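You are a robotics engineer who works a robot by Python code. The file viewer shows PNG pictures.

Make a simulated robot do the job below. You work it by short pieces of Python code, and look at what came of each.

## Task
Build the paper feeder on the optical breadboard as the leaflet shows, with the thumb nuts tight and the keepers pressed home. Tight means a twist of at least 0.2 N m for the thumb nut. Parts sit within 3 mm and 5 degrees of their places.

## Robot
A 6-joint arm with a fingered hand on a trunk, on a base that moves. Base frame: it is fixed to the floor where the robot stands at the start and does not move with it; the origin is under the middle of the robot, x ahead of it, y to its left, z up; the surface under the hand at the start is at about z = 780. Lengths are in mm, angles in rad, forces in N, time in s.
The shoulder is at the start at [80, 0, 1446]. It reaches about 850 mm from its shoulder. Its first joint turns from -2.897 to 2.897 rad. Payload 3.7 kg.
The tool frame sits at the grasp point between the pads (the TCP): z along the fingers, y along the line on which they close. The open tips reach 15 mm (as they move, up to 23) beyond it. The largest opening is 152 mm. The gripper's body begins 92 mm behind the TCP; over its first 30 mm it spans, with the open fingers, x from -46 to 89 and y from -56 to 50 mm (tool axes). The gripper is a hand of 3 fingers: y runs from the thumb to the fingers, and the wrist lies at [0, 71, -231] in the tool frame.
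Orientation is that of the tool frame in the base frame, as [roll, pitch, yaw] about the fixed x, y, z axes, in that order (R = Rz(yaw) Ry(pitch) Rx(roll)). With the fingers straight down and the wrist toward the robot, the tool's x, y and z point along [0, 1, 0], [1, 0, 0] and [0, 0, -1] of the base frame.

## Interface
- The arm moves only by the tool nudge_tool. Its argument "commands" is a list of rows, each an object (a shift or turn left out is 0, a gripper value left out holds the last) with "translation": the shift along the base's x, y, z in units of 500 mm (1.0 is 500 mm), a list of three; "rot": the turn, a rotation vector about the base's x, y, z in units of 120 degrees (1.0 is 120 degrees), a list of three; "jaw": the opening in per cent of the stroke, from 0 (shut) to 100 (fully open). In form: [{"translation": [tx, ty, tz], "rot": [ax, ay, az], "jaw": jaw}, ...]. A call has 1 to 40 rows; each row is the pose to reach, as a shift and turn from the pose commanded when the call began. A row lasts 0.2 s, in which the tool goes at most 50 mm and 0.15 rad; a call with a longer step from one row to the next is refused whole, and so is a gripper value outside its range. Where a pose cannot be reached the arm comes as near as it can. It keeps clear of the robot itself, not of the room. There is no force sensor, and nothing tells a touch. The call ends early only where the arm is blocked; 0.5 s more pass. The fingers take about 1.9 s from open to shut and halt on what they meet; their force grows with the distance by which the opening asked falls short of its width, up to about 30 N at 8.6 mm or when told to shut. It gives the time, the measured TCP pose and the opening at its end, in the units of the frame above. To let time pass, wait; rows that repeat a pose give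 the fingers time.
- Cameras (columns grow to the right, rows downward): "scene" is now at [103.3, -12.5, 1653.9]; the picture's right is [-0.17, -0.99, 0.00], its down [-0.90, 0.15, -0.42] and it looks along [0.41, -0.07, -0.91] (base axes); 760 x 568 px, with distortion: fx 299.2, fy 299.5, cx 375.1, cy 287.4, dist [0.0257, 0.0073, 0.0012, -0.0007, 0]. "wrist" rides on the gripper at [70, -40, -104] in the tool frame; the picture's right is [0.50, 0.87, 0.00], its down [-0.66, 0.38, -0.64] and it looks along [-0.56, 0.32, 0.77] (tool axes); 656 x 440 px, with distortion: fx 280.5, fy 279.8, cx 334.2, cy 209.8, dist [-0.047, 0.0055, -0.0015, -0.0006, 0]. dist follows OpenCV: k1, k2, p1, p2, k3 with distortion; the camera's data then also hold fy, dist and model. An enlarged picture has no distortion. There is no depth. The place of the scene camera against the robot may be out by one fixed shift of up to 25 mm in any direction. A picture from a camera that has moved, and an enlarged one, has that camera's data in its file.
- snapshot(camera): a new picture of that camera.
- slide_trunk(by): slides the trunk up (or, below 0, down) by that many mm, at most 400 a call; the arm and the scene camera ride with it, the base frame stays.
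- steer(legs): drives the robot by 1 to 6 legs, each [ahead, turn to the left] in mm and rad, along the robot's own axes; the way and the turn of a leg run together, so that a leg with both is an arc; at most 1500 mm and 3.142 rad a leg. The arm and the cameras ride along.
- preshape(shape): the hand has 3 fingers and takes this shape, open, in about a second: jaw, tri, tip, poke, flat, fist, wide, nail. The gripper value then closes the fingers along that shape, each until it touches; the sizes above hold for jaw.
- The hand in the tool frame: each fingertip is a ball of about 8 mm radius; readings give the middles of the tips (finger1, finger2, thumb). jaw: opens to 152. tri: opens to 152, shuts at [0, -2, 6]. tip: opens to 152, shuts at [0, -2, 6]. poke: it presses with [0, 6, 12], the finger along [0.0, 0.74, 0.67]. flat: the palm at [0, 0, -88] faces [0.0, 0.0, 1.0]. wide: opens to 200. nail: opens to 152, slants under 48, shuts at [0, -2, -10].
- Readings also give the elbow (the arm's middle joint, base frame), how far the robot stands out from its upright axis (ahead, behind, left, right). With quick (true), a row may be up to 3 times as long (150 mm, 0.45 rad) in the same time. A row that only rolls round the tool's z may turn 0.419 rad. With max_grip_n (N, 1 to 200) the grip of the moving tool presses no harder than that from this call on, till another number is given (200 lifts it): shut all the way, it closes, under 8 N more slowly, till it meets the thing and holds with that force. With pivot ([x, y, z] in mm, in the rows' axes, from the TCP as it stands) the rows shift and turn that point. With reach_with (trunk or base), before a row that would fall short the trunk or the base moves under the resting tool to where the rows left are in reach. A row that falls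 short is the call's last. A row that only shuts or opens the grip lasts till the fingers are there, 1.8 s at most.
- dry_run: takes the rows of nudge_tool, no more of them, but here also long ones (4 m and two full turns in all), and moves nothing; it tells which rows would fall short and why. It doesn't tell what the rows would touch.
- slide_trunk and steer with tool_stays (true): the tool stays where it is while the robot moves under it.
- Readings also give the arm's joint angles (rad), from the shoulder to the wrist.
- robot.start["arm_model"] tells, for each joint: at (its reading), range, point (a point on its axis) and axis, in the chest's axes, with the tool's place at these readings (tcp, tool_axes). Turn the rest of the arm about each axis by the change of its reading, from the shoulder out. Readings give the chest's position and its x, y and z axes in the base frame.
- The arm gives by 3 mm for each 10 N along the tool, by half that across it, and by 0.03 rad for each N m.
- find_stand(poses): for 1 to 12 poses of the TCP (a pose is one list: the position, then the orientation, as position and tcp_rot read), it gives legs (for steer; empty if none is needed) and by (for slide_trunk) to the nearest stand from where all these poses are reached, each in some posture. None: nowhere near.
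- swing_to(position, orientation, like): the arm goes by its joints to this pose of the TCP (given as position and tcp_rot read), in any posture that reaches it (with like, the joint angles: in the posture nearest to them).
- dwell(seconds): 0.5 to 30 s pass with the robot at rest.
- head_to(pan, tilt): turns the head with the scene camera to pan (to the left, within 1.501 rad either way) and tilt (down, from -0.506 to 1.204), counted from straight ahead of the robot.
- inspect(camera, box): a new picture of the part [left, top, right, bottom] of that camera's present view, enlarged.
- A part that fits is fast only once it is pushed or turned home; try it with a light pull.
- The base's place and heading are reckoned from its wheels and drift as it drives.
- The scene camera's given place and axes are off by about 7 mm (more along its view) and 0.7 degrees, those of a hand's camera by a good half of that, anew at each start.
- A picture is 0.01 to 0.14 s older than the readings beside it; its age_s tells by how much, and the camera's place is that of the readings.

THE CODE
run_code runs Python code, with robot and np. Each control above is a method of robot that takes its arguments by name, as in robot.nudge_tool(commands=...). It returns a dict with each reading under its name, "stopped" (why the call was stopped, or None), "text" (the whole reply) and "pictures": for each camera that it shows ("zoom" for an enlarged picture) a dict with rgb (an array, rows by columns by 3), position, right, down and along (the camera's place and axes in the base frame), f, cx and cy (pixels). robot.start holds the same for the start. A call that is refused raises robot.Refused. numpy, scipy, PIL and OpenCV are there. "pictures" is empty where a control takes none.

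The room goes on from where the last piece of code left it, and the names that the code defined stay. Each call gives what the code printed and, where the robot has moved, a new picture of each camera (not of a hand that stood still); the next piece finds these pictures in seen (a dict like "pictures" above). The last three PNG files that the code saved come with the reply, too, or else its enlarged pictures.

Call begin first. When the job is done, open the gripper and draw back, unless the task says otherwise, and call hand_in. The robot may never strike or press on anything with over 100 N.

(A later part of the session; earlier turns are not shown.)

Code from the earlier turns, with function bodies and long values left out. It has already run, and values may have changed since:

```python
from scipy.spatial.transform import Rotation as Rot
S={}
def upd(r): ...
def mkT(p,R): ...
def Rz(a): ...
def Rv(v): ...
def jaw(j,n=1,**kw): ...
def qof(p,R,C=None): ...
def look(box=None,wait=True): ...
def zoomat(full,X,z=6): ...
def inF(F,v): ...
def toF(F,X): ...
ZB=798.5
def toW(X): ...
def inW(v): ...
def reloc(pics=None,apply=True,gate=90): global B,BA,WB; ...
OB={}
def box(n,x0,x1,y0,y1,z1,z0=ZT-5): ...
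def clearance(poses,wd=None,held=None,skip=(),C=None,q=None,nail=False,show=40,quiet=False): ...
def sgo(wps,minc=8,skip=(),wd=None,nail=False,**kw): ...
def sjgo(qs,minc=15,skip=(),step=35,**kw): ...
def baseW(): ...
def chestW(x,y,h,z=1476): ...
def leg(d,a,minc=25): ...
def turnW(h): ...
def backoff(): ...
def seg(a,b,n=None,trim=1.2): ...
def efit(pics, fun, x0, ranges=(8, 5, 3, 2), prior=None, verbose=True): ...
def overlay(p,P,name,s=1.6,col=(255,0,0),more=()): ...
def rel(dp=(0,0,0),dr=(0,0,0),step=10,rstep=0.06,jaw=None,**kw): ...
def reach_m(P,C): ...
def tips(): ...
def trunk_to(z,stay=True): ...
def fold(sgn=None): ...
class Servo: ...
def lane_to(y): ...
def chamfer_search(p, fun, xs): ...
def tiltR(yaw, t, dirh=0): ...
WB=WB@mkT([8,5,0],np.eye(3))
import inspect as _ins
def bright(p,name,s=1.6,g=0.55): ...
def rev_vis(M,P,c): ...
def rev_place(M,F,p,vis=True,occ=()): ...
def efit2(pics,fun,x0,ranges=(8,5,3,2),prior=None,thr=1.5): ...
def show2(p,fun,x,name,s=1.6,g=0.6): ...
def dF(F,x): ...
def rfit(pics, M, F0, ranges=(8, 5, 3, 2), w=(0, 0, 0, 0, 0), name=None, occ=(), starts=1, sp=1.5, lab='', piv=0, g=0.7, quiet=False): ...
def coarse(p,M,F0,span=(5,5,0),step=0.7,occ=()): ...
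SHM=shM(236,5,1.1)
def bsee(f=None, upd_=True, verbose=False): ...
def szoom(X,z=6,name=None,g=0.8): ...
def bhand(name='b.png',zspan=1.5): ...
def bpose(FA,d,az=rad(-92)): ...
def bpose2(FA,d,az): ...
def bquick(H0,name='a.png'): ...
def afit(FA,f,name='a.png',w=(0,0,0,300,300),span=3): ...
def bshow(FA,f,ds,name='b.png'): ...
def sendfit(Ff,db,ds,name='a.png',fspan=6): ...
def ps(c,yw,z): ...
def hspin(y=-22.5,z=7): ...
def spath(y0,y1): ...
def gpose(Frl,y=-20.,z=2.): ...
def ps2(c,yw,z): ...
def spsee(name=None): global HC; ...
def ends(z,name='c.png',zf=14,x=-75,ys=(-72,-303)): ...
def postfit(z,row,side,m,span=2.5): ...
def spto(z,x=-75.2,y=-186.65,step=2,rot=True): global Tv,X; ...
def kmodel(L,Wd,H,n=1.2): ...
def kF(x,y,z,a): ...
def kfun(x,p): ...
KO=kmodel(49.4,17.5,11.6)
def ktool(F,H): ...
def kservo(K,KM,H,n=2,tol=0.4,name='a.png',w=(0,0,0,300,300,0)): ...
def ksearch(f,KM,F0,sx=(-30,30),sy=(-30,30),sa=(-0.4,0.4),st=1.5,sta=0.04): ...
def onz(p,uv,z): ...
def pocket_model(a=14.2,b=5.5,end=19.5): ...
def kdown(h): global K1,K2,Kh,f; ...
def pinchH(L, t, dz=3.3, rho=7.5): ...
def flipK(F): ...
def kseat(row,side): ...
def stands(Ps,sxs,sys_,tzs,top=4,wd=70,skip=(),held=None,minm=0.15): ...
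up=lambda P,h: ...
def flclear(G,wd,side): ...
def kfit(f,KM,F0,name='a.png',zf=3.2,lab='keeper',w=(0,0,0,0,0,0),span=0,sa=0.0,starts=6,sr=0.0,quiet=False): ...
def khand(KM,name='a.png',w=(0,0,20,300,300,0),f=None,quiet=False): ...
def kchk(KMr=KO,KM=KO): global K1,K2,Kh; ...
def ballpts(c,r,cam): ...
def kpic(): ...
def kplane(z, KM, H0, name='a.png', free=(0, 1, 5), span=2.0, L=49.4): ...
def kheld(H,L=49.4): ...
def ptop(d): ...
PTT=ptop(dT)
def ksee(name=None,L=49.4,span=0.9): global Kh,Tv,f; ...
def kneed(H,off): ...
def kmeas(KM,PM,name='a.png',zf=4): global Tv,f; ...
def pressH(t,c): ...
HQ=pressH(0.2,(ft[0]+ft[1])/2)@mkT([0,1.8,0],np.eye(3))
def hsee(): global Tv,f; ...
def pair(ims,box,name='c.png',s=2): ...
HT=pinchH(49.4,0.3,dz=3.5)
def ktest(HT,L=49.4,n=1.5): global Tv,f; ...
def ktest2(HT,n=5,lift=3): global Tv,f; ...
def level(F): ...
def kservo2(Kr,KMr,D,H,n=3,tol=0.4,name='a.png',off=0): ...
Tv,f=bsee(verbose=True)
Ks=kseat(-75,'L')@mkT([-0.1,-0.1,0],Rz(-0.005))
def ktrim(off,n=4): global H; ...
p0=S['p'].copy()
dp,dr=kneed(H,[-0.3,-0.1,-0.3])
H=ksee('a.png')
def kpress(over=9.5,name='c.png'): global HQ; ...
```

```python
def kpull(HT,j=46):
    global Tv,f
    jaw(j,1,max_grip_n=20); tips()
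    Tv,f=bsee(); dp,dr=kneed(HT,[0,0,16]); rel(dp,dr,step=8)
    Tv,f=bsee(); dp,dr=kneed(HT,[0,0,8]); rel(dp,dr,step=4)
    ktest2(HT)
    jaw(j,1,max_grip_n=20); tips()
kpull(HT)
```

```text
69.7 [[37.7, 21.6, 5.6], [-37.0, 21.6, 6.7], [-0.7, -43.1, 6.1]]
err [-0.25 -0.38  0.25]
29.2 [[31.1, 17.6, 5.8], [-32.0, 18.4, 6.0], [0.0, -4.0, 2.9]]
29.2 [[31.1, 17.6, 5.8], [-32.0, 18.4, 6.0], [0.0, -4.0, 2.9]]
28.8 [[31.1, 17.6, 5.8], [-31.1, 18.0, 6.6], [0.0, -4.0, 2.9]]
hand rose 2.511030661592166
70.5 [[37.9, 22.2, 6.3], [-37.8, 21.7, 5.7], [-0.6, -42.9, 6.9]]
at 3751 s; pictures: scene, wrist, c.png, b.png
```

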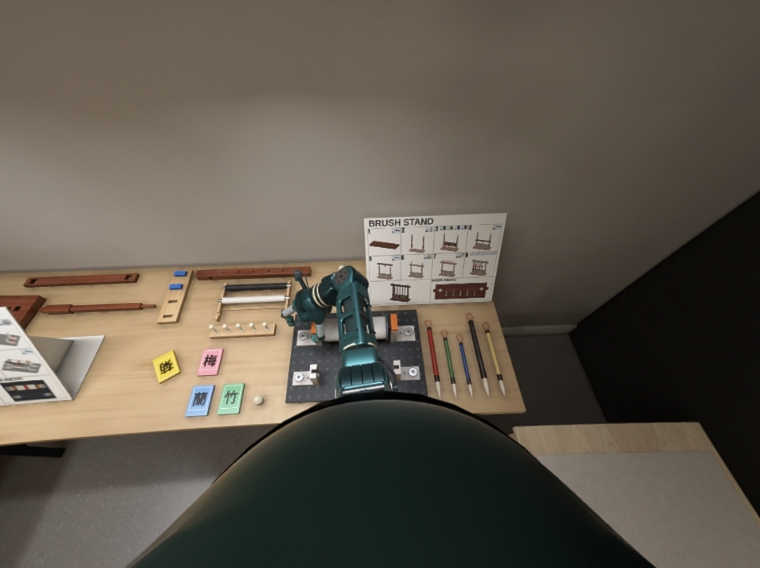

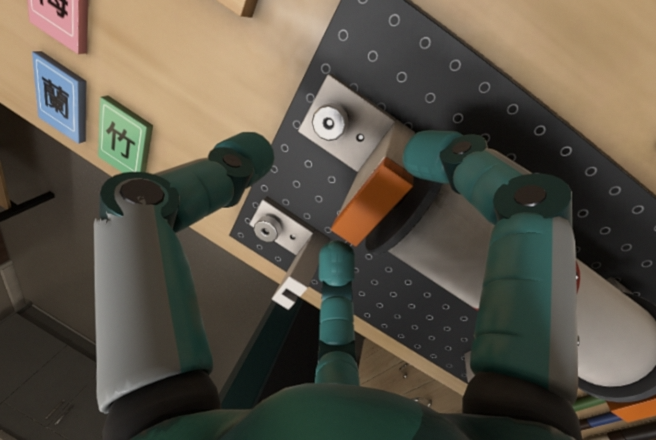

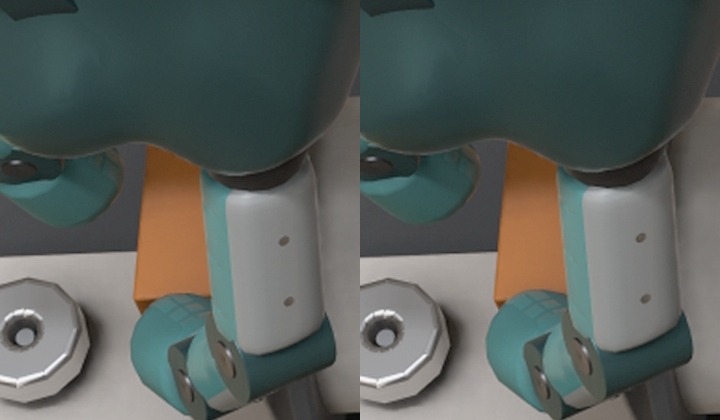

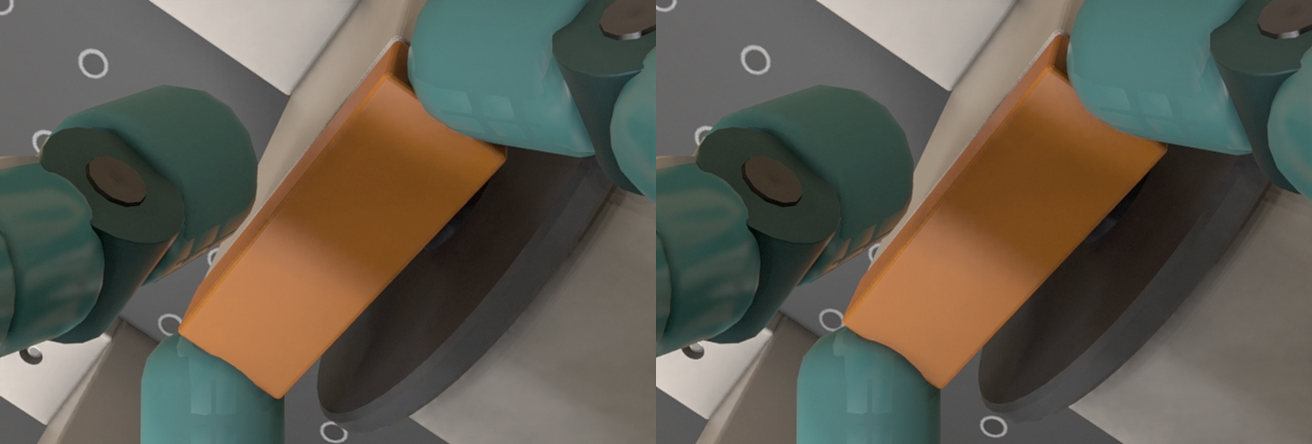

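```python
OB['kTL']=('b',np.linalg.inv(WB)@Ks@mkT([0,0,-6],np.eye(3)),np.array([25,9,6.]))
sgo([(S['p']+[0,0,70],S['R'])],minc=-3,step=12)
fold()
for n in ('rail0','rail1','strut0','strut1','pegs','pegb','bar1','bar2'): print(n,OB[n][1][:3,3],OB[n][2])
def rollerH(t,y=-7.,z=5.):
    # roller frame: z along its axis (tool x), y up
    up_=Rv(np.array([-t,0,0]))@[0,0,-1.]; zz=np.array([1.,0,0]); return mkT([0,y,z],np.array([np.cross(up_,zz),up_,zz]).T)
def rollerF(x,y,z,a=0): 
    zz=Rz(a)@[0,-1.,0]; return WB@mkT([x,y,z],np.array([np.cross([0,0,1.],zz),[0,0,1.],zz]).T)
HW=rollerH(0.25)
Gw=ktool(rollerF(79,154.5,798.5),HW); Gb=ktool(rollerF(130,154.5,798.5),HW); Gs=ktool(rollerF(-200,-187.5,ZB+35),HW)
print(WB[:3,:3].T@Gw[1][:,2])
o=stands([Gw,up(Gw,130),Gb,up(Gb,130),Gs,up(Gs,80)],(-540,-560,-590,-620),range(220,401,30),(1250,1290,1330,1370,1410),top=8,wd=48,skip=('white','black'),minm=0.05)
clearance([Gw],C=chestW(o[0][1],o[0][2],0,o[0][3]),wd=48); clearance([Gb],C=chestW(o[0][1],o[0][2],0,o[0][3]),wd=48)
```

```text
clear: flA 6(f10@0), kTL 9(f20@0), roll 17(f10@0), TL 19(f20@0), shaft 35(f20@0)
clear: 
rail0 [ 81.    47.   788.75] [72.    5.   11.75]
rail1 [ 81.   261.   788.75] [72.    5.   11.75]
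strut0 [ 58.   154.   783.25] [  7.   104.     6.25]
strut1 [106.5  154.   783.25] [  8.5  104.     6.25]
pegs [-34.  170.  806.5] [ 8.  86.  29.5]
pegb [-32.   168.5  785.75] [ 20.   103.5    8.75]
bar1 [194.  165.  794.5] [ 22.  210.   17.5]
bar2 [193.  759.5 786.5] [ 19.  174.5   9.5]
[ 0.25  0.   -0.97]
m 0.23 (-540, 340, 1290) branch -1.0 c -6
m 0.21 (-540, 310, 1330) branch -1.0 c -6
m 0.21 (-560, 310, 1330) branch -1.0 c -6
m 0.19 (-590, 340, 1250) branch -1.0 c -6
m 0.19 (-560, 340, 1250) branch -1.0 c -6
m 0.18 (-540, 340, 1250) branch -1.0 c -6
m 0.18 (-540, 280, 1370) branch -1.0 c -6
m 0.17 (-560, 340, 1290) branch -1.0 c -6
clear: strut0 -6(f10@0), table 2(f10@0), white 3(f20@0), black 4(th0@0), strut1 6(th0@0)
clear: strut1 -6(f10@0), white -2(f11@0), table 2(f10@0), black 3(f10@0), bar1 6(th0@0), strut0 29(f11@0)
at 3756 s; pictures: scene, wrist
```

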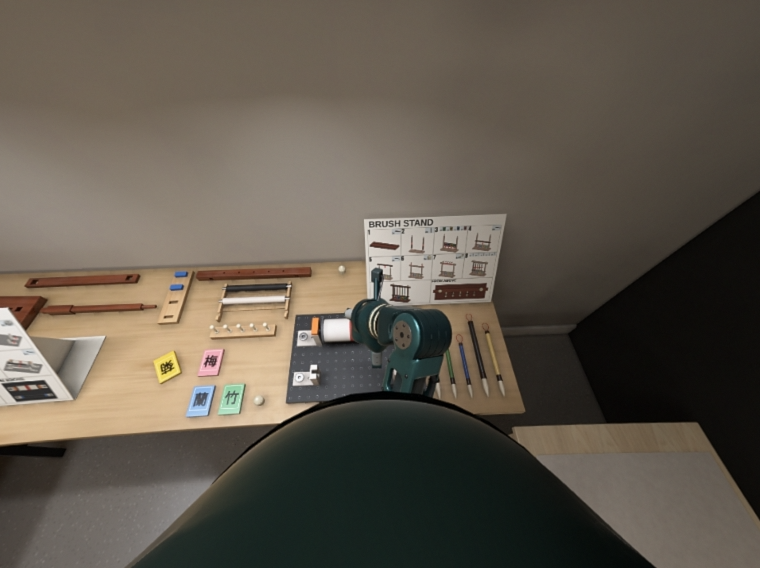

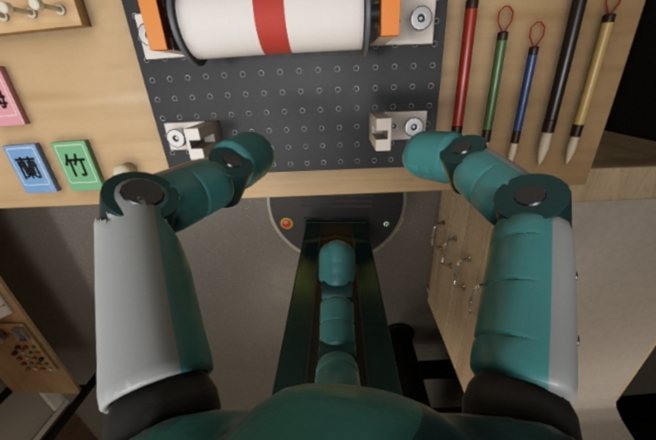

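```python
backoff(); lane_to(335); turnW(0); reloc(); b=baseW(); leg(-545-b[0],0); reloc(); print(baseW())
jaw(60,1)
Pv=(inW([95,120,900]),tiltR(np.pi,0.25,0)); b=baseW()
print([ (tz,round(reach_m(Pv,chestW(*b,tz))[0],2),round(reach_m(Gw,chestW(*b,tz))[0],2),round(reach_m(Gb,chestW(*b,tz))[0],2),round(reach_m(Gs,chestW(*b,tz))[0],2)) for tz in (1290,1330,1370,1410,1474)])
```

```text
reloc: 540 of 2131, turn 0.0029, shift [  7.28 -16.37] at [-52. 158.] spread [151. 585.]
reloc: 773 of 2396, turn 0.0009, shift [-3.06  1.17] at [-33. 179.] spread [151. 619.]
[-540.75  327.83    0.02]
[(1290, np.float64(0.32), np.float64(0.34), np.float64(0.36), np.float64(0.58)), (1330, np.float64(0.38), np.float64(0.43), np.float64(0.48), np.float64(0.36)), (1370, np.float64(0.46), np.float64(0.56), np.float64(0.08), -9), (1410, np.float64(0.57), np.float64(0.32), -9, -9), (1474, np.float64(0.0), -9, -9, -9)]
at 3773 s; pictures: scene, wrist
```

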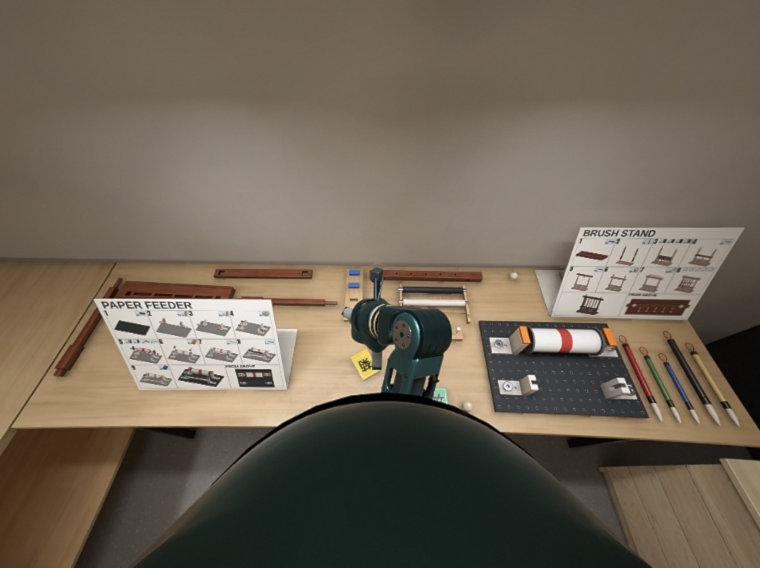

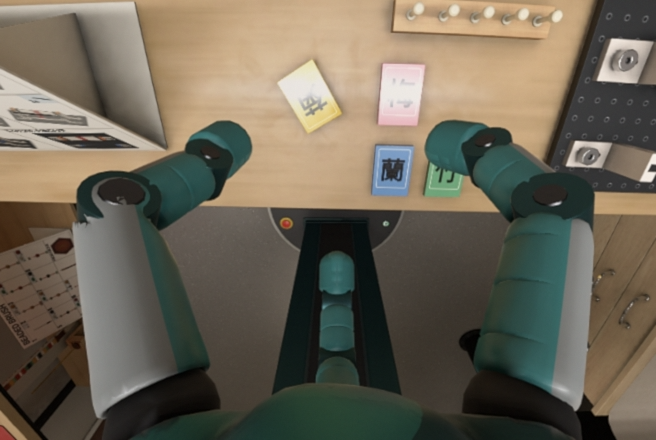

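```python
trunk_to(1320,False)
sjgo([qof(*Pv)],step=28)
RV=[]
for Pq in [None,(inW([45,95,890]),tiltR(np.pi+0.2,0.45,0)),(inW([85,170,870]),tiltR(np.pi,0.15,0))]:
    if Pq is not None: sgo([Pq],minc=15)
    f=look(); RV.append(f); bright(f,'abc'[len(RV)-1]+'.png',g=0.8)
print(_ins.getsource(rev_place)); print(type(SHM),[getattr(a,'shape',a) for a in SHM] if isinstance(SHM,tuple) else SHM)
```

```text
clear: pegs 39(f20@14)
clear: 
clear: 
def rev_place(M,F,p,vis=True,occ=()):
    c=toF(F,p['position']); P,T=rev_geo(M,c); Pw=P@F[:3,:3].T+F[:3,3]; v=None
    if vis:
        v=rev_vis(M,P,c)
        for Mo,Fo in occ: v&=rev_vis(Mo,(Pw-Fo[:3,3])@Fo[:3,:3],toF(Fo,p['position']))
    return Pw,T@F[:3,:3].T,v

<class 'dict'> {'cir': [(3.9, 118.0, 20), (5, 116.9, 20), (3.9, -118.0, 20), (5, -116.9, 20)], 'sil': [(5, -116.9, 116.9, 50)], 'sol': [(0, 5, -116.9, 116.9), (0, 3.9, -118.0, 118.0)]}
at 3783 s; pictures: scene, wrist, a.png, b.png, c.png
```

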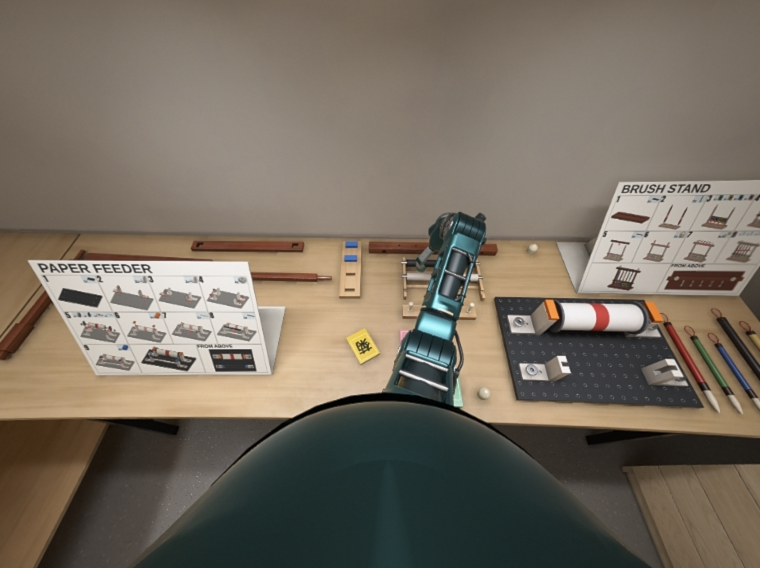

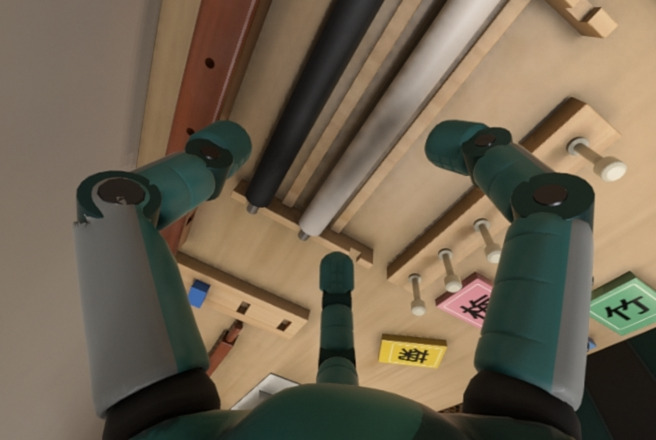

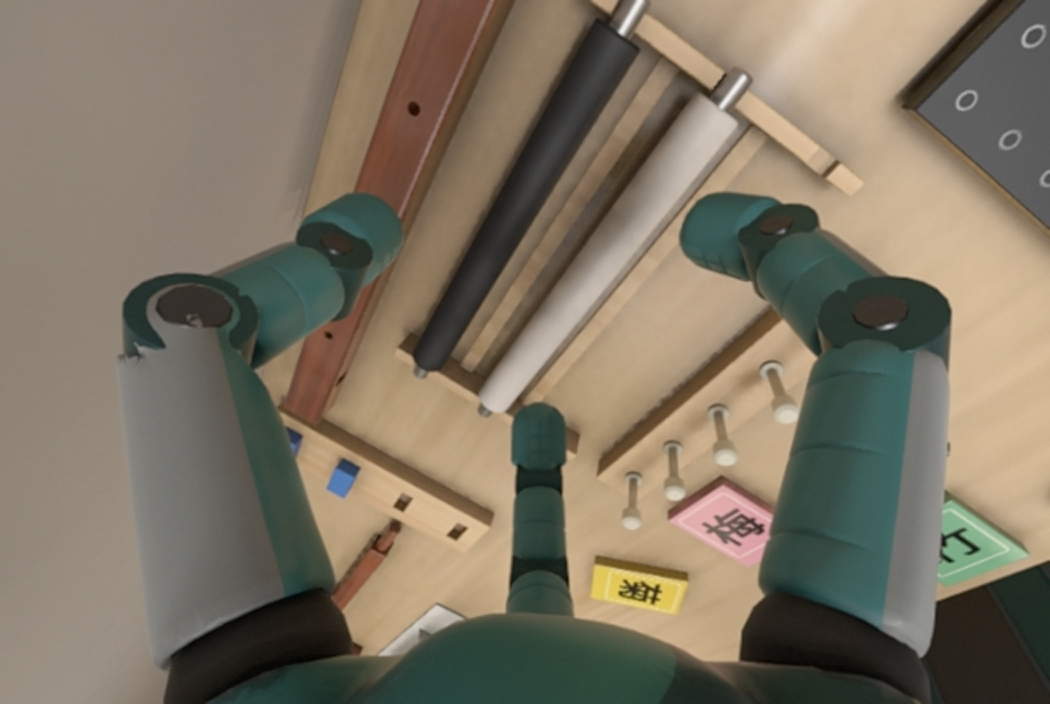

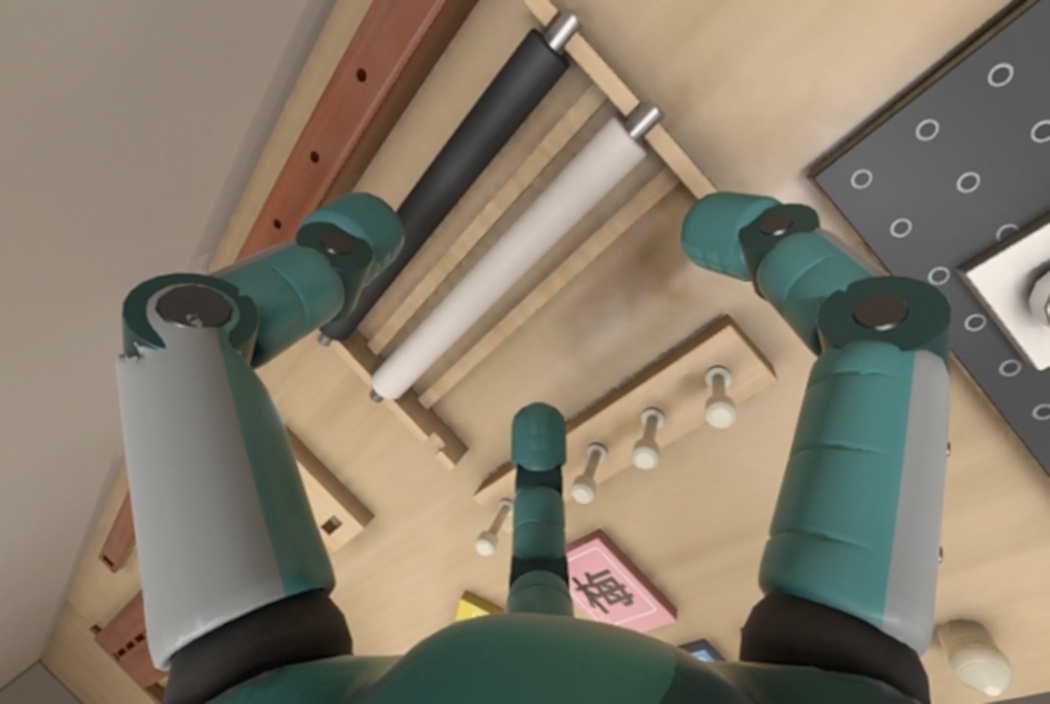

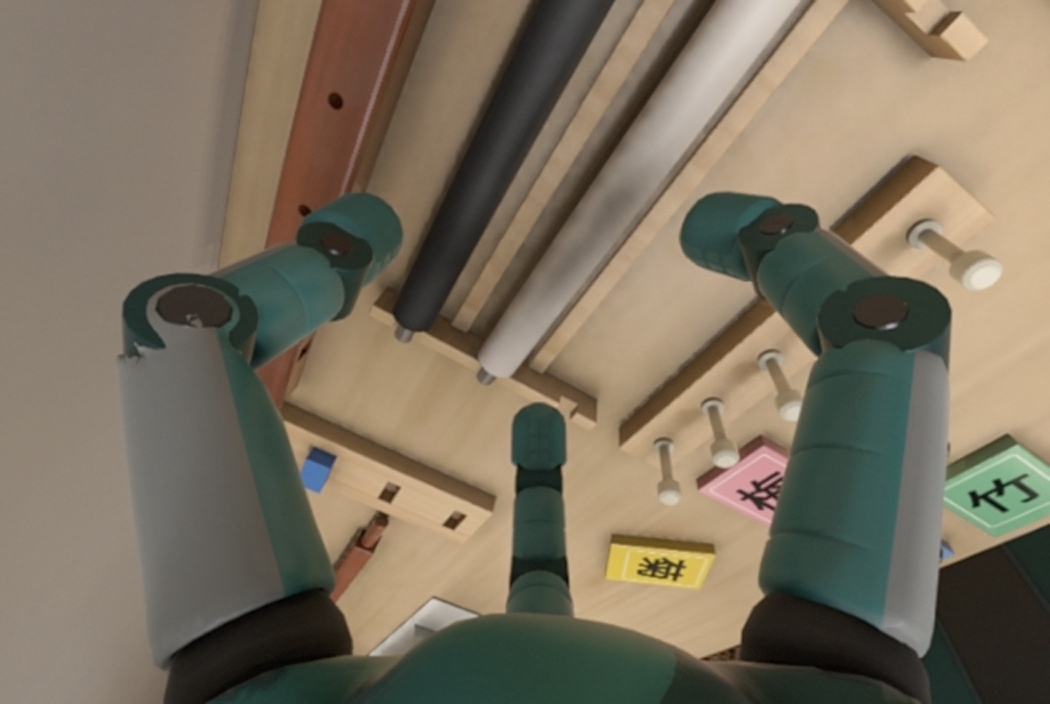

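```python
def roller(R,hb,ht,ch=0.6):
    return {'cir':[(R,hb,30),(R,-hb,30),(5,ht-1,16),(5,-ht+1,16),(4,ht,16),(4,-ht,16)],'sil':[(R,-hb+2,hb-2,60),(5,hb+1,ht-2,8),(5,-ht+2,-hb-1,8)],'sol':[(0,R,-hb,hb),(0,5,-ht+1,ht-1),(0,4,-ht,ht)]}
RF={}
for nm,x0 in (('white',79),('black',130)):
    F0=rollerF(x0,154.5,798.5); M0=roller(11,103,117.5)
    xs=[(a,b,c) for a in np.arange(-6,6.1,1) for b in np.arange(-6,6.1,1) for c in np.arange(-0.03,0.031,0.01)]; sc=0
    for p in RV[:2]:
        def fn(x,p): P,T,v=rev_place(M0,rollerF(x0+x[0],154.5+x[1],798.5,x[2]),p,False); return P,T,vv
        vv=rev_place(M0,F0,p,True)[2]; sc=sc+chamfer_search(p,fn,xs)
    x=xs[sc.argmax()]; F0=rollerF(x0+x[0],154.5+x[1],798.5,x[2])
    fun=lambda x,p,vis: rev_place(roller(*x[5:8]),dF(F0,x),p,vis,())
    x,sd,s,n=efit2(RV,fun,np.r_[0,0,0,0,0,11,103,117.5],(4,3,2)); F=dF(F0,x); RF[nm]=(F,x[5:8])
    print(nm,toW(F[:3,3]),(WB[:3,:3].T@F[:3,2]).round(4).tolist(),x[5:8],sd[5:8],'%d/%d'%(s,n))
    show2(RV[1],fun,x,'a.png' if nm=='white' else 'b.png',g=0.8)
Fw=RF['white'][0]
def sfun(x,p):
    E=[seg((xx,zz,-95),(xx,zz,95),50) for xx,zz in ((x[0]-x[4]/2,x[2]),(x[0]+x[4]/2,x[2]),(x[1]-x[4]/2,x[3]),(x[1]+x[4]/2,x[3]))]
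    P=np.vstack([e[0] for e in E]); T=np.vstack([e[1] for e in E]); Pw=P@Fw[:3,:3].T+Fw[:3,3]
    v=np.ones(len(P),bool)
    for Fr,d in RF.values(): v&=rev_vis(roller(*d),(Pw-Fr[:3,3])@Fr[:3,:3],toF(Fr,p['position']))
    return Pw,T@Fw[:3,:3].T,v
print('roller frame x in W',WB[:3,:3].T@Fw[:3,0])
xs=[(a,b,z_,z_,w_) for a in np.arange(-28,-17,1.) for b in np.arange(22,32,1.) for z_ in np.arange(-18,-6,1.) for w_ in (7,8,9)]
sc=sum(chamfer_search(p,lambda x,p: (lambda r:(r[0],r[1],np.ones(len(r[0]),bool)))(sfun0(x)),xs) for p in RV) if False else None
```

```text
white [ 74.84 150.49 800.28] [0.0022, -1.0, -0.0045] [ 10.73 101.8  116.97] [0.03 0.21 0.22] 474/632
black [124.88 150.69 799.42] [0.0042, -0.9999, -0.0101] [ 10.82 101.77 117.13] [0.03 0.21 0.24] 431/626
roller frame x in W [ 1.  0. -0.]
at 3783 s; pictures: a.png, b.png
```

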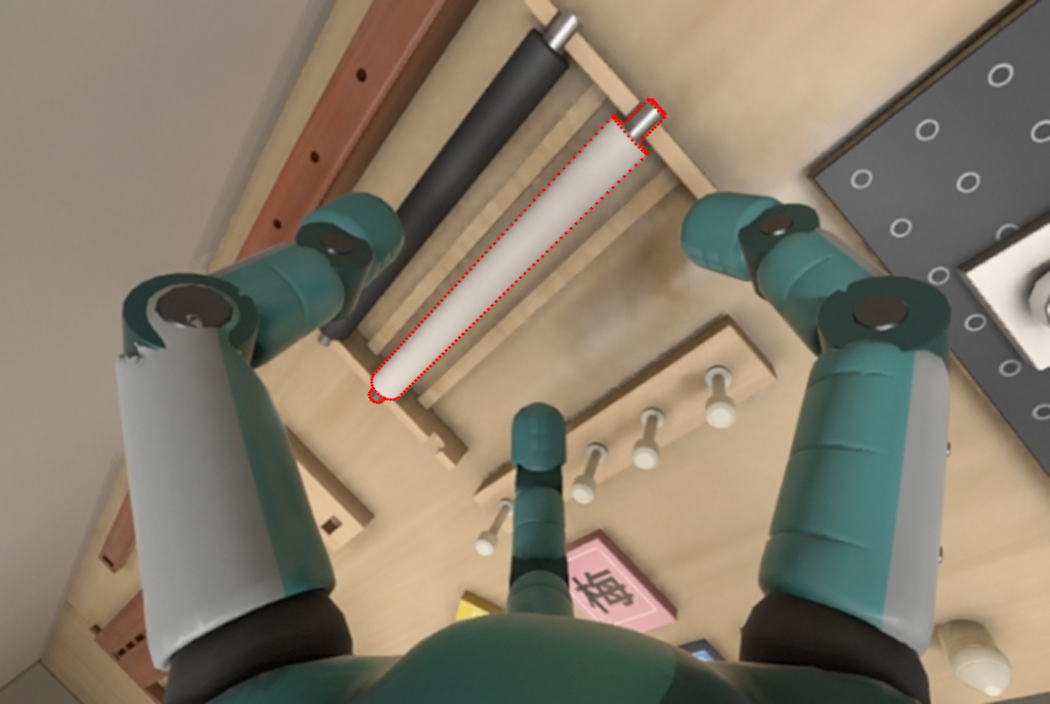

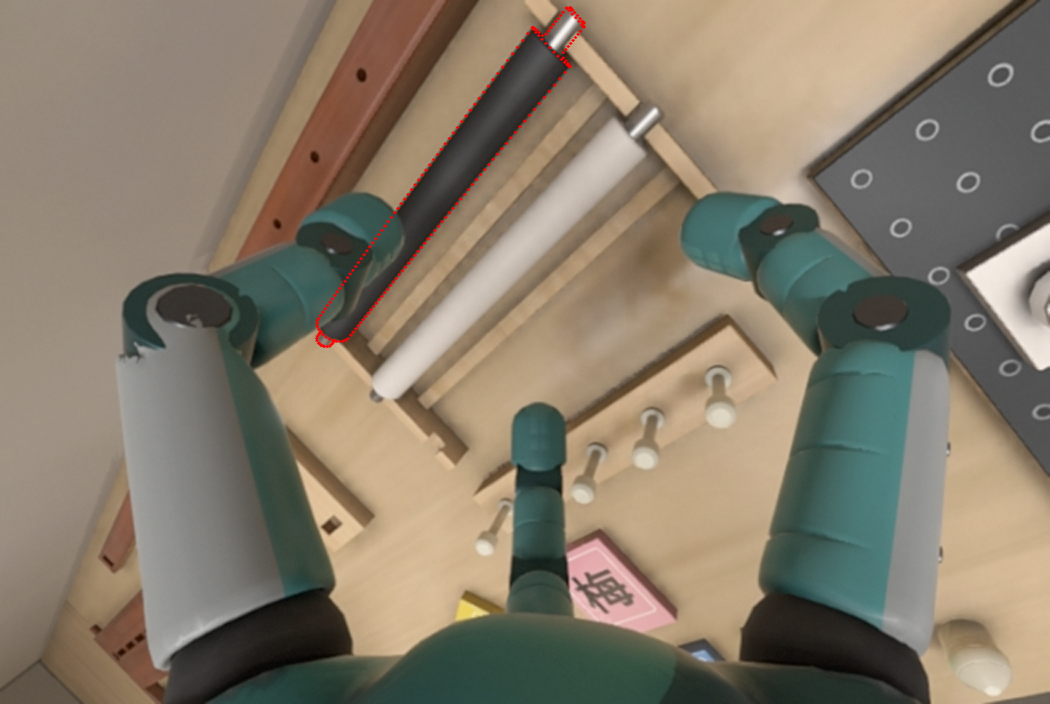

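```python
def strutfun(x,p,occ=True):
    E=[seg((xx,x[1],-95),(xx,x[1],95),40) for xx in (x[0]-x[2]/2,x[0]+x[2]/2)]
    P=np.vstack([e[0] for e in E]); T=np.vstack([e[1] for e in E]); Pw=P@Fw[:3,:3].T+Fw[:3,3]; v=np.ones(len(P),bool)
    if occ:
        for Fr,d in RF.values(): v&=rev_vis(roller(*d),(Pw-Fr[:3,3])@Fr[:3,:3],toF(Fr,p['position']))
    return Pw,T@Fw[:3,:3].T,v
ST=[]
for rng_ in ((-30,-16),(19,32)):
    xs=[(a,z_,w_) for a in np.arange(*rng_,0.5) for z_ in np.arange(-20,-5,0.5) for w_ in (7,8,9,10)]
    sc=sum(chamfer_search(p,lambda x,p: strutfun(x,p,False),xs) for p in RV); i=np.argsort(-sc)[:4]; print([(xs[k],round(sc[k],2)) for k in i]); ST.append(xs[i[0]])
for p,n in zip(RV,'abc'): overlay(p,np.vstack([strutfun(s,p)[0] for s in ST]),n+'.png')
```

```text
[((np.float64(-16.5), np.float64(-9.5), 7), np.float64(6.82)), ((np.float64(-16.5), np.float64(-9.0), 7), np.float64(6.81)), ((np.float64(-16.5), np.float64(-10.0), 7), np.float64(6.8)), ((np.float64(-16.5), np.float64(-8.5), 7), np.float64(6.8))]
[((np.float64(25.5), np.float64(-16.0), 9), np.float64(7.16)), ((np.float64(25.5), np.float64(-16.5), 9), np.float64(7.16)), ((np.float64(25.5), np.float64(-15.5), 9), np.float64(7.16)), ((np.float64(25.5), np.float64(-17.0), 9), np.float64(7.15))]
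at 3783 s; pictures: a.png, b.png, c.png
```

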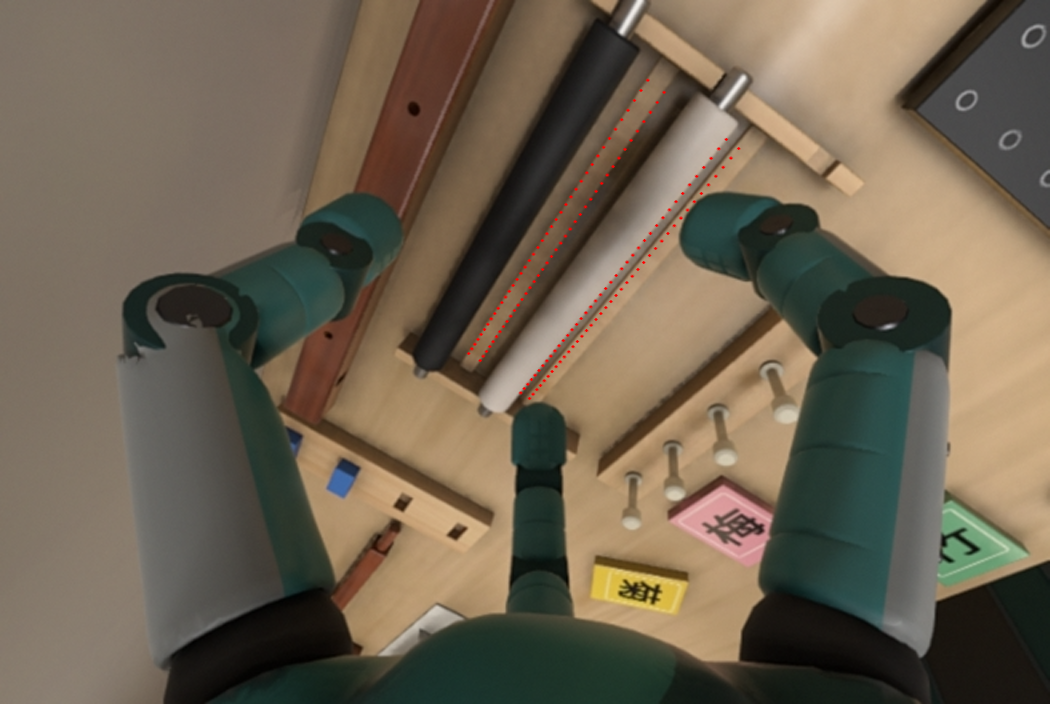

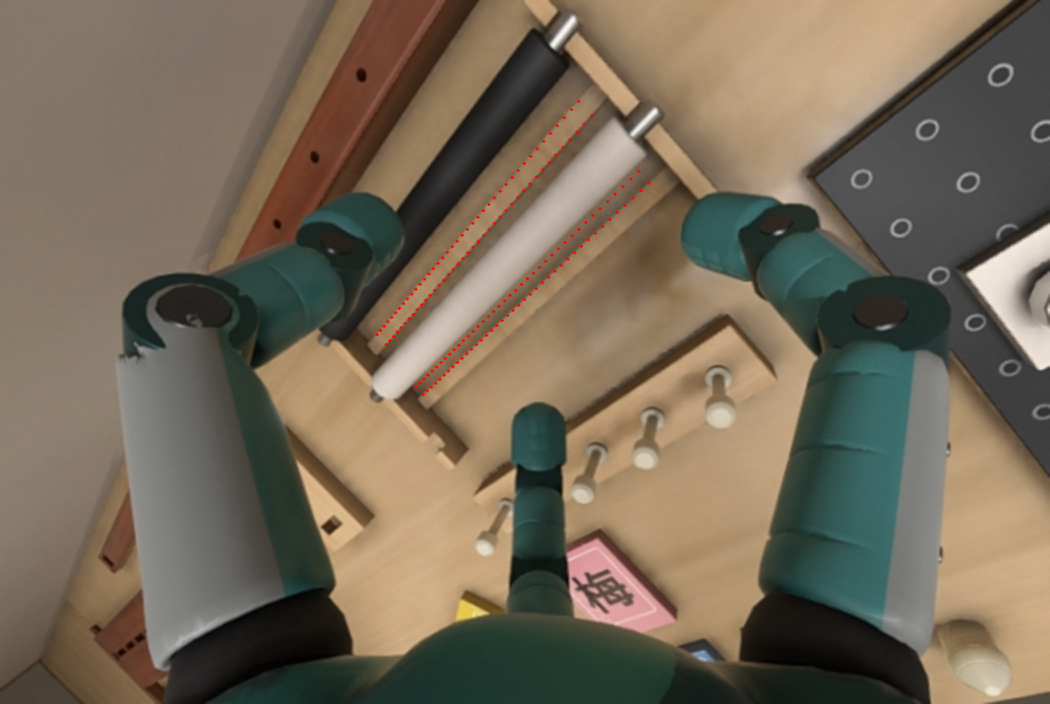

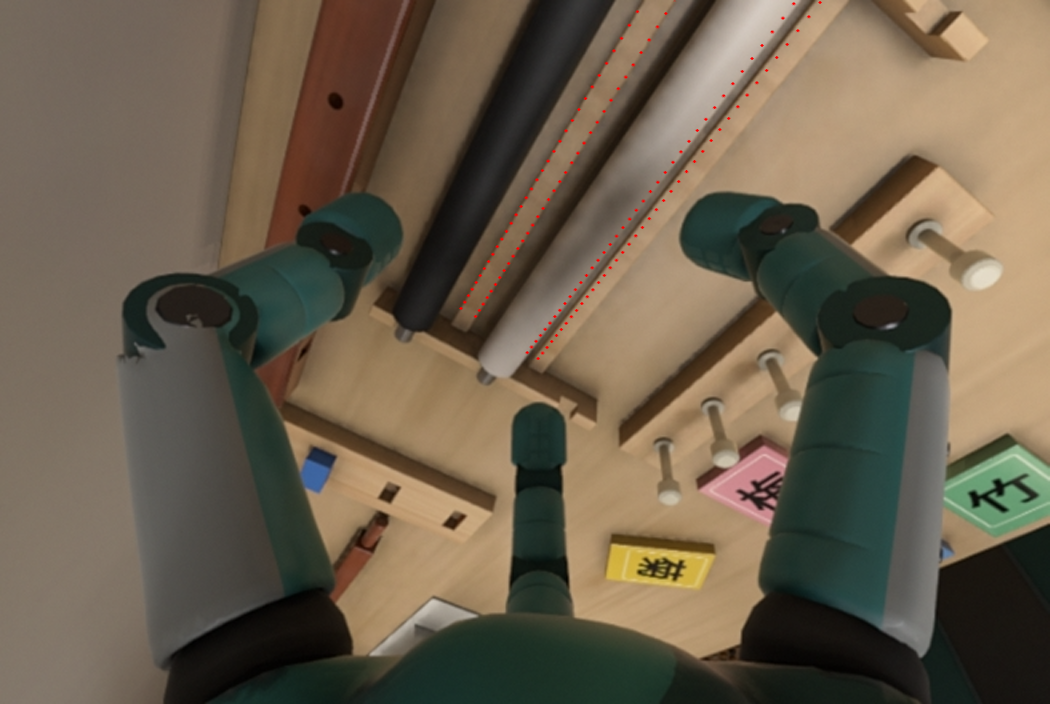

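```python
xs=[(a,z_,w_) for a in np.arange(-29,-22,0.25) for z_ in np.arange(-20,-5,0.5) for w_ in (8,)]
sc=sum(chamfer_search(p,lambda x,p: strutfun(x,p,False),xs) for p in RV); i=np.argsort(-sc)[:6]; print([(np.round(xs[k],1).tolist(),round(sc[k],2)) for k in i])
x,sd=efit(RV,lambda x,p: tuple(np.concatenate(a) for a in zip(strutfun([x[0],x[2],x[3]],p),strutfun([x[1],x[2],x[3]],p))),[-25,25.3,-15,8],(2,2)); print(x,sd)
p=RV[1]; overlay(p,np.vstack([strutfun(s,p)[0] for s in ([x[0],x[2],x[3]],[x[1],x[2],x[3]])]),'a.png')
sz=szoom(inW([60,50,790]),12,'c.png')
```

```text
[([-24.5, -14.0, 8.0], np.float64(6.64)), ([-24.8, -14.5, 8.0], np.float64(6.63)), ([-24.5, -13.5, 8.0], np.float64(6.63)), ([-24.2, -13.5, 8.0], np.float64(6.63)), ([-24.5, -14.5, 8.0], np.float64(6.62)), ([-24.8, -15.0, 8.0], np.float64(6.62))]
efit n 459 inl 459 med 0.20
[-24.16  25.57 -14.3    9.  ] [0.05 0.04 0.17 0.05]
at 3783 s; pictures: a.png, c.png
```

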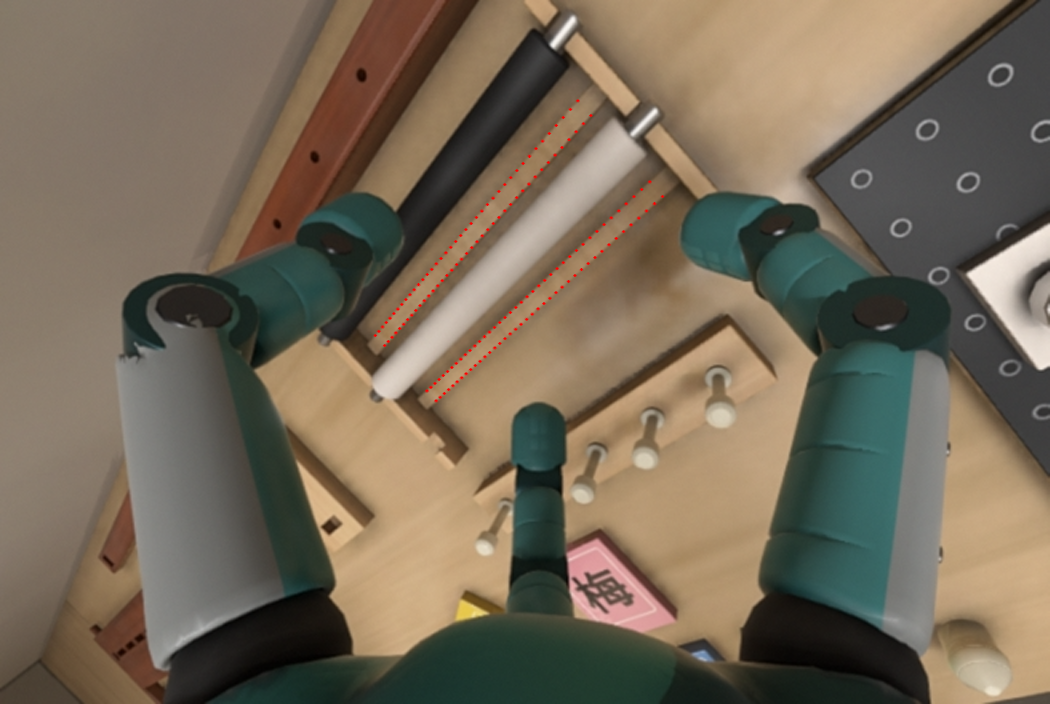

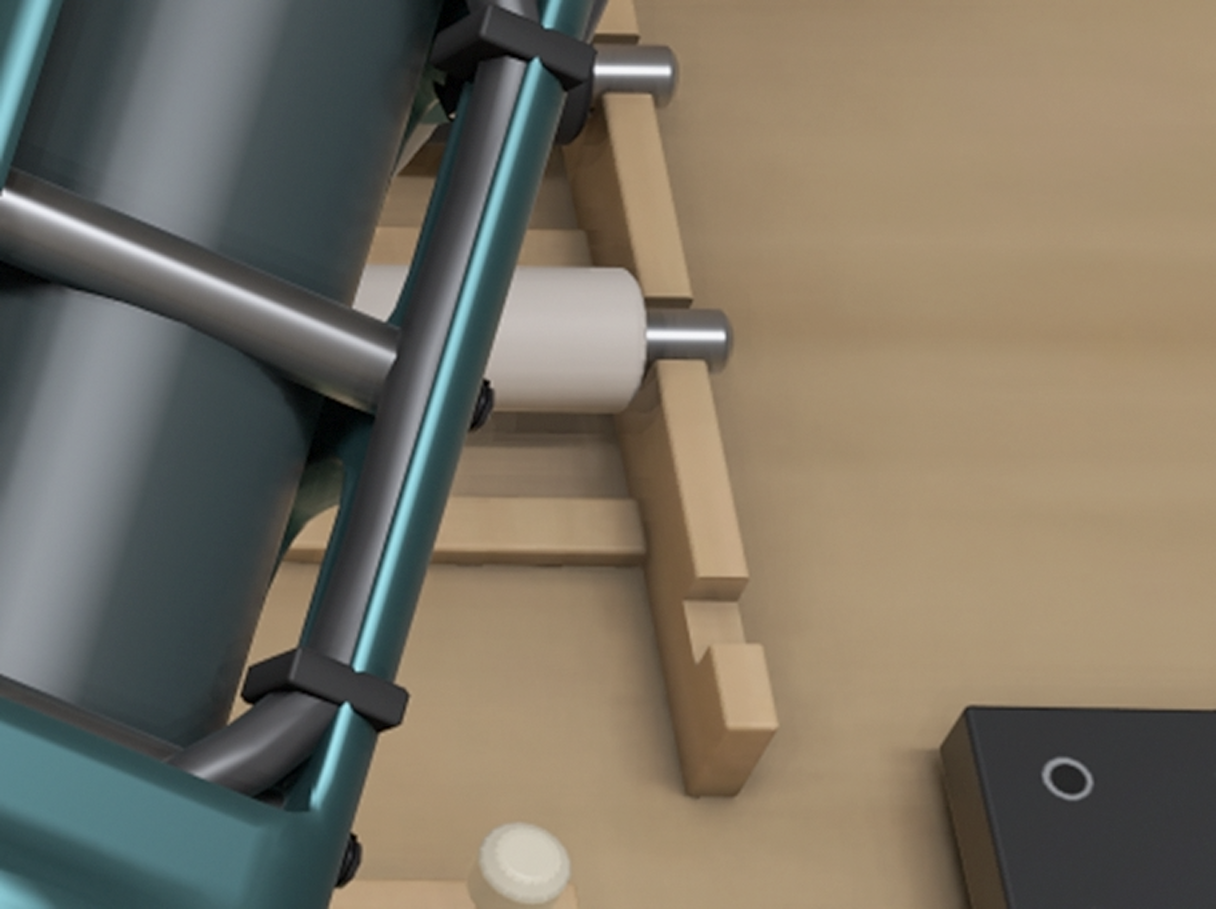

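```python
RM=roller(10.9,102,117.3)
def rlevel(F):
    a=WB[:3,:3].T@F[:3,2]; return rollerF(*toW(F[:3,3]),np.arctan2(a[0],-a[1]))
def rsee(F,name='a.png',w=(0,0,0,300,0),f=None,span=0,occ=()):
    f=look() if f is None else f; zs=[zoomat(f,inF(F,[0,0,-95]),5),zoomat(f,inF(F,[0,0,0]),1.6)]
    if span: F=coarse(zs[1],RM,F,(span,span,0),0.5)
    return rfit([zs[0],f,zs[1]],RM,F,ranges=(5,3,2),w=w,name=name,lab='roller',starts=3,sp=0.6,occ=occ),f
HW=rollerH(0.2,-7,8); Fw=rlevel(RF['white'][0]); Fb=rlevel(RF['black'][0])
box('strut0',74.8-24.2-4.5,74.8-24.2+4.5,50,252,786); box('strut1',74.8+25.5-4.5,74.8+25.5+4.5,50,252,786)
OB['white']=('b',np.linalg.inv(WB)@Fw,np.array([10,10,117.])); OB['black']=('b',np.linalg.inv(WB)@Fb,np.array([10,10,117.]))
Gw=ktool(Fw,HW); jaw(31.6,1)
sgo([up(Gw,60),up(Gw,26)],minc=3,step=15)
def rservo(F,H,off,n=2,tol=0.5):
    sv=Servo()
    for i in range(n+1):
        F,f=rsee(F); F=rlevel(F); T=F@np.linalg.inv(H); dp=T[:3,3]+[0,0,off]-f['Tt'][:3,3]; dr=Rot.from_matrix(T[:3,:3]@f['Tt'][:3,:3].T).as_rotvec(); print('   err',WB[:3,:3].T@dp,(dr*1000).round())
        if (np.abs(dp).max()<tol and np.abs(dr).max()<0.01) or i==n: break
        sv.see(dp,dr); sv.move(step=4)
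    return F,f
Fw,f=rservo(Fw,HW,16,n=1)
```

```text
clear: white 10(f10@4), black 21(th0@4), strut0 30(f10@4), table 34(f10@4), strut1 39(th0@4)
roller W [ 75.13 149.26 800.03] axis [0.003, -1.0, -0.0] fit 307/582
   err [-0.19 -1.64 -7.74] [-1. -3.  3.]
roller W [ 75.18 148.06 800.3 ] axis [0.004, -1.0, -0.0] fit 299/576
   err [-0.19  0.68 -0.28] [-1. -3.  3.]
at 3787 s; pictures: scene, wrist, a.png
```

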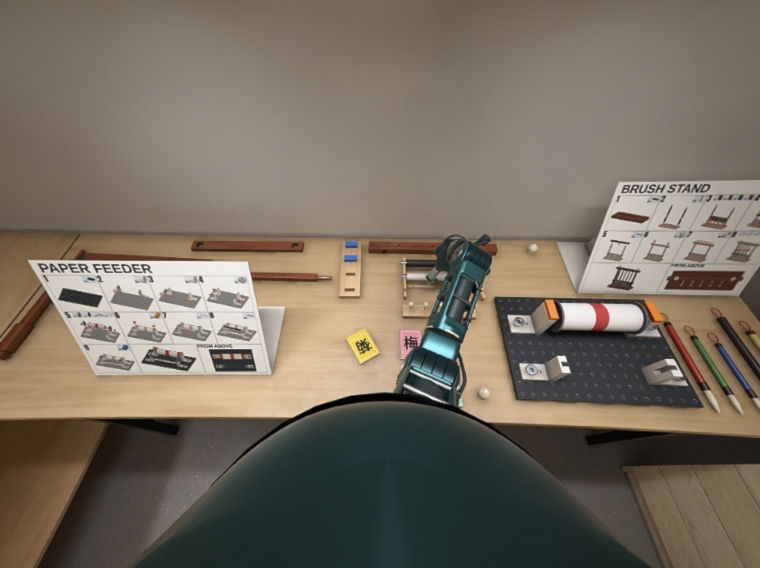

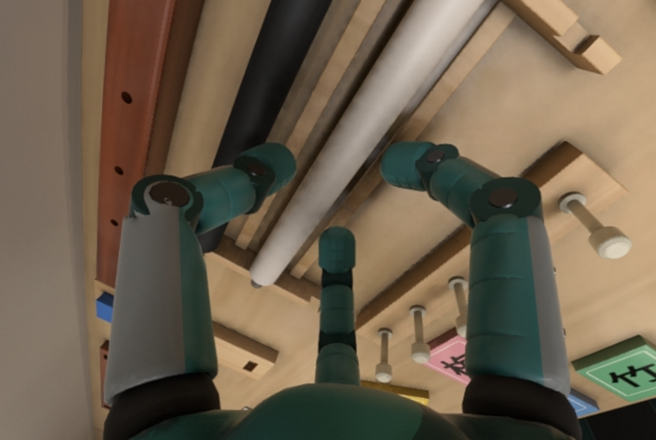

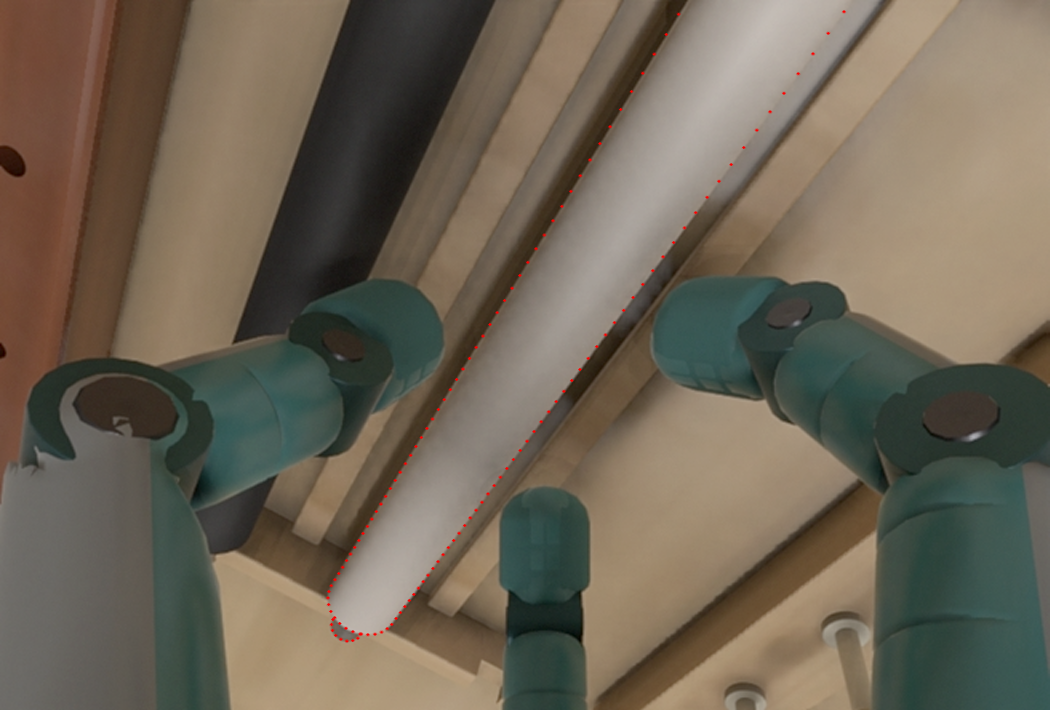

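```python
Fw,f=rservo(Fw,HW,6,n=1)
Fw,f=rservo(Fw,HW,0,n=2)
```

```text
roller W [ 75.18 148.07 800.28] axis [0.004, -1.0, -0.001] fit 303/576
   err [ -0.19   0.66 -10.3 ] [-1. -3.  3.]
roller W [ 74.64 148.69 799.5 ] axis [0.004, -1.0, -0.001] fit 285/567
   err [-0.89  0.5   0.23] [-1.  4.  3.]
roller W [ 74.83 148.55 799.98] axis [0.004, -1.0, -0.0] fit 286/567
   err [-0.88  0.46 -5.66] [-0.  5.  3.]
roller W [ 75.51 148.15 800.24] axis [0.004, -1.0, 0.0] fit 285/564
   err [-0.84 -0.25 -0.8 ] [ 0. -1. -3.]
roller W [ 75.16 148.6  800.14] axis [0.004, -1.0, -0.0] fit 282/567
   err [-0.13 -0.58 -0.15] [ 0. -1. -3.]
at 3792 s; pictures: scene, wrist, a.png
```

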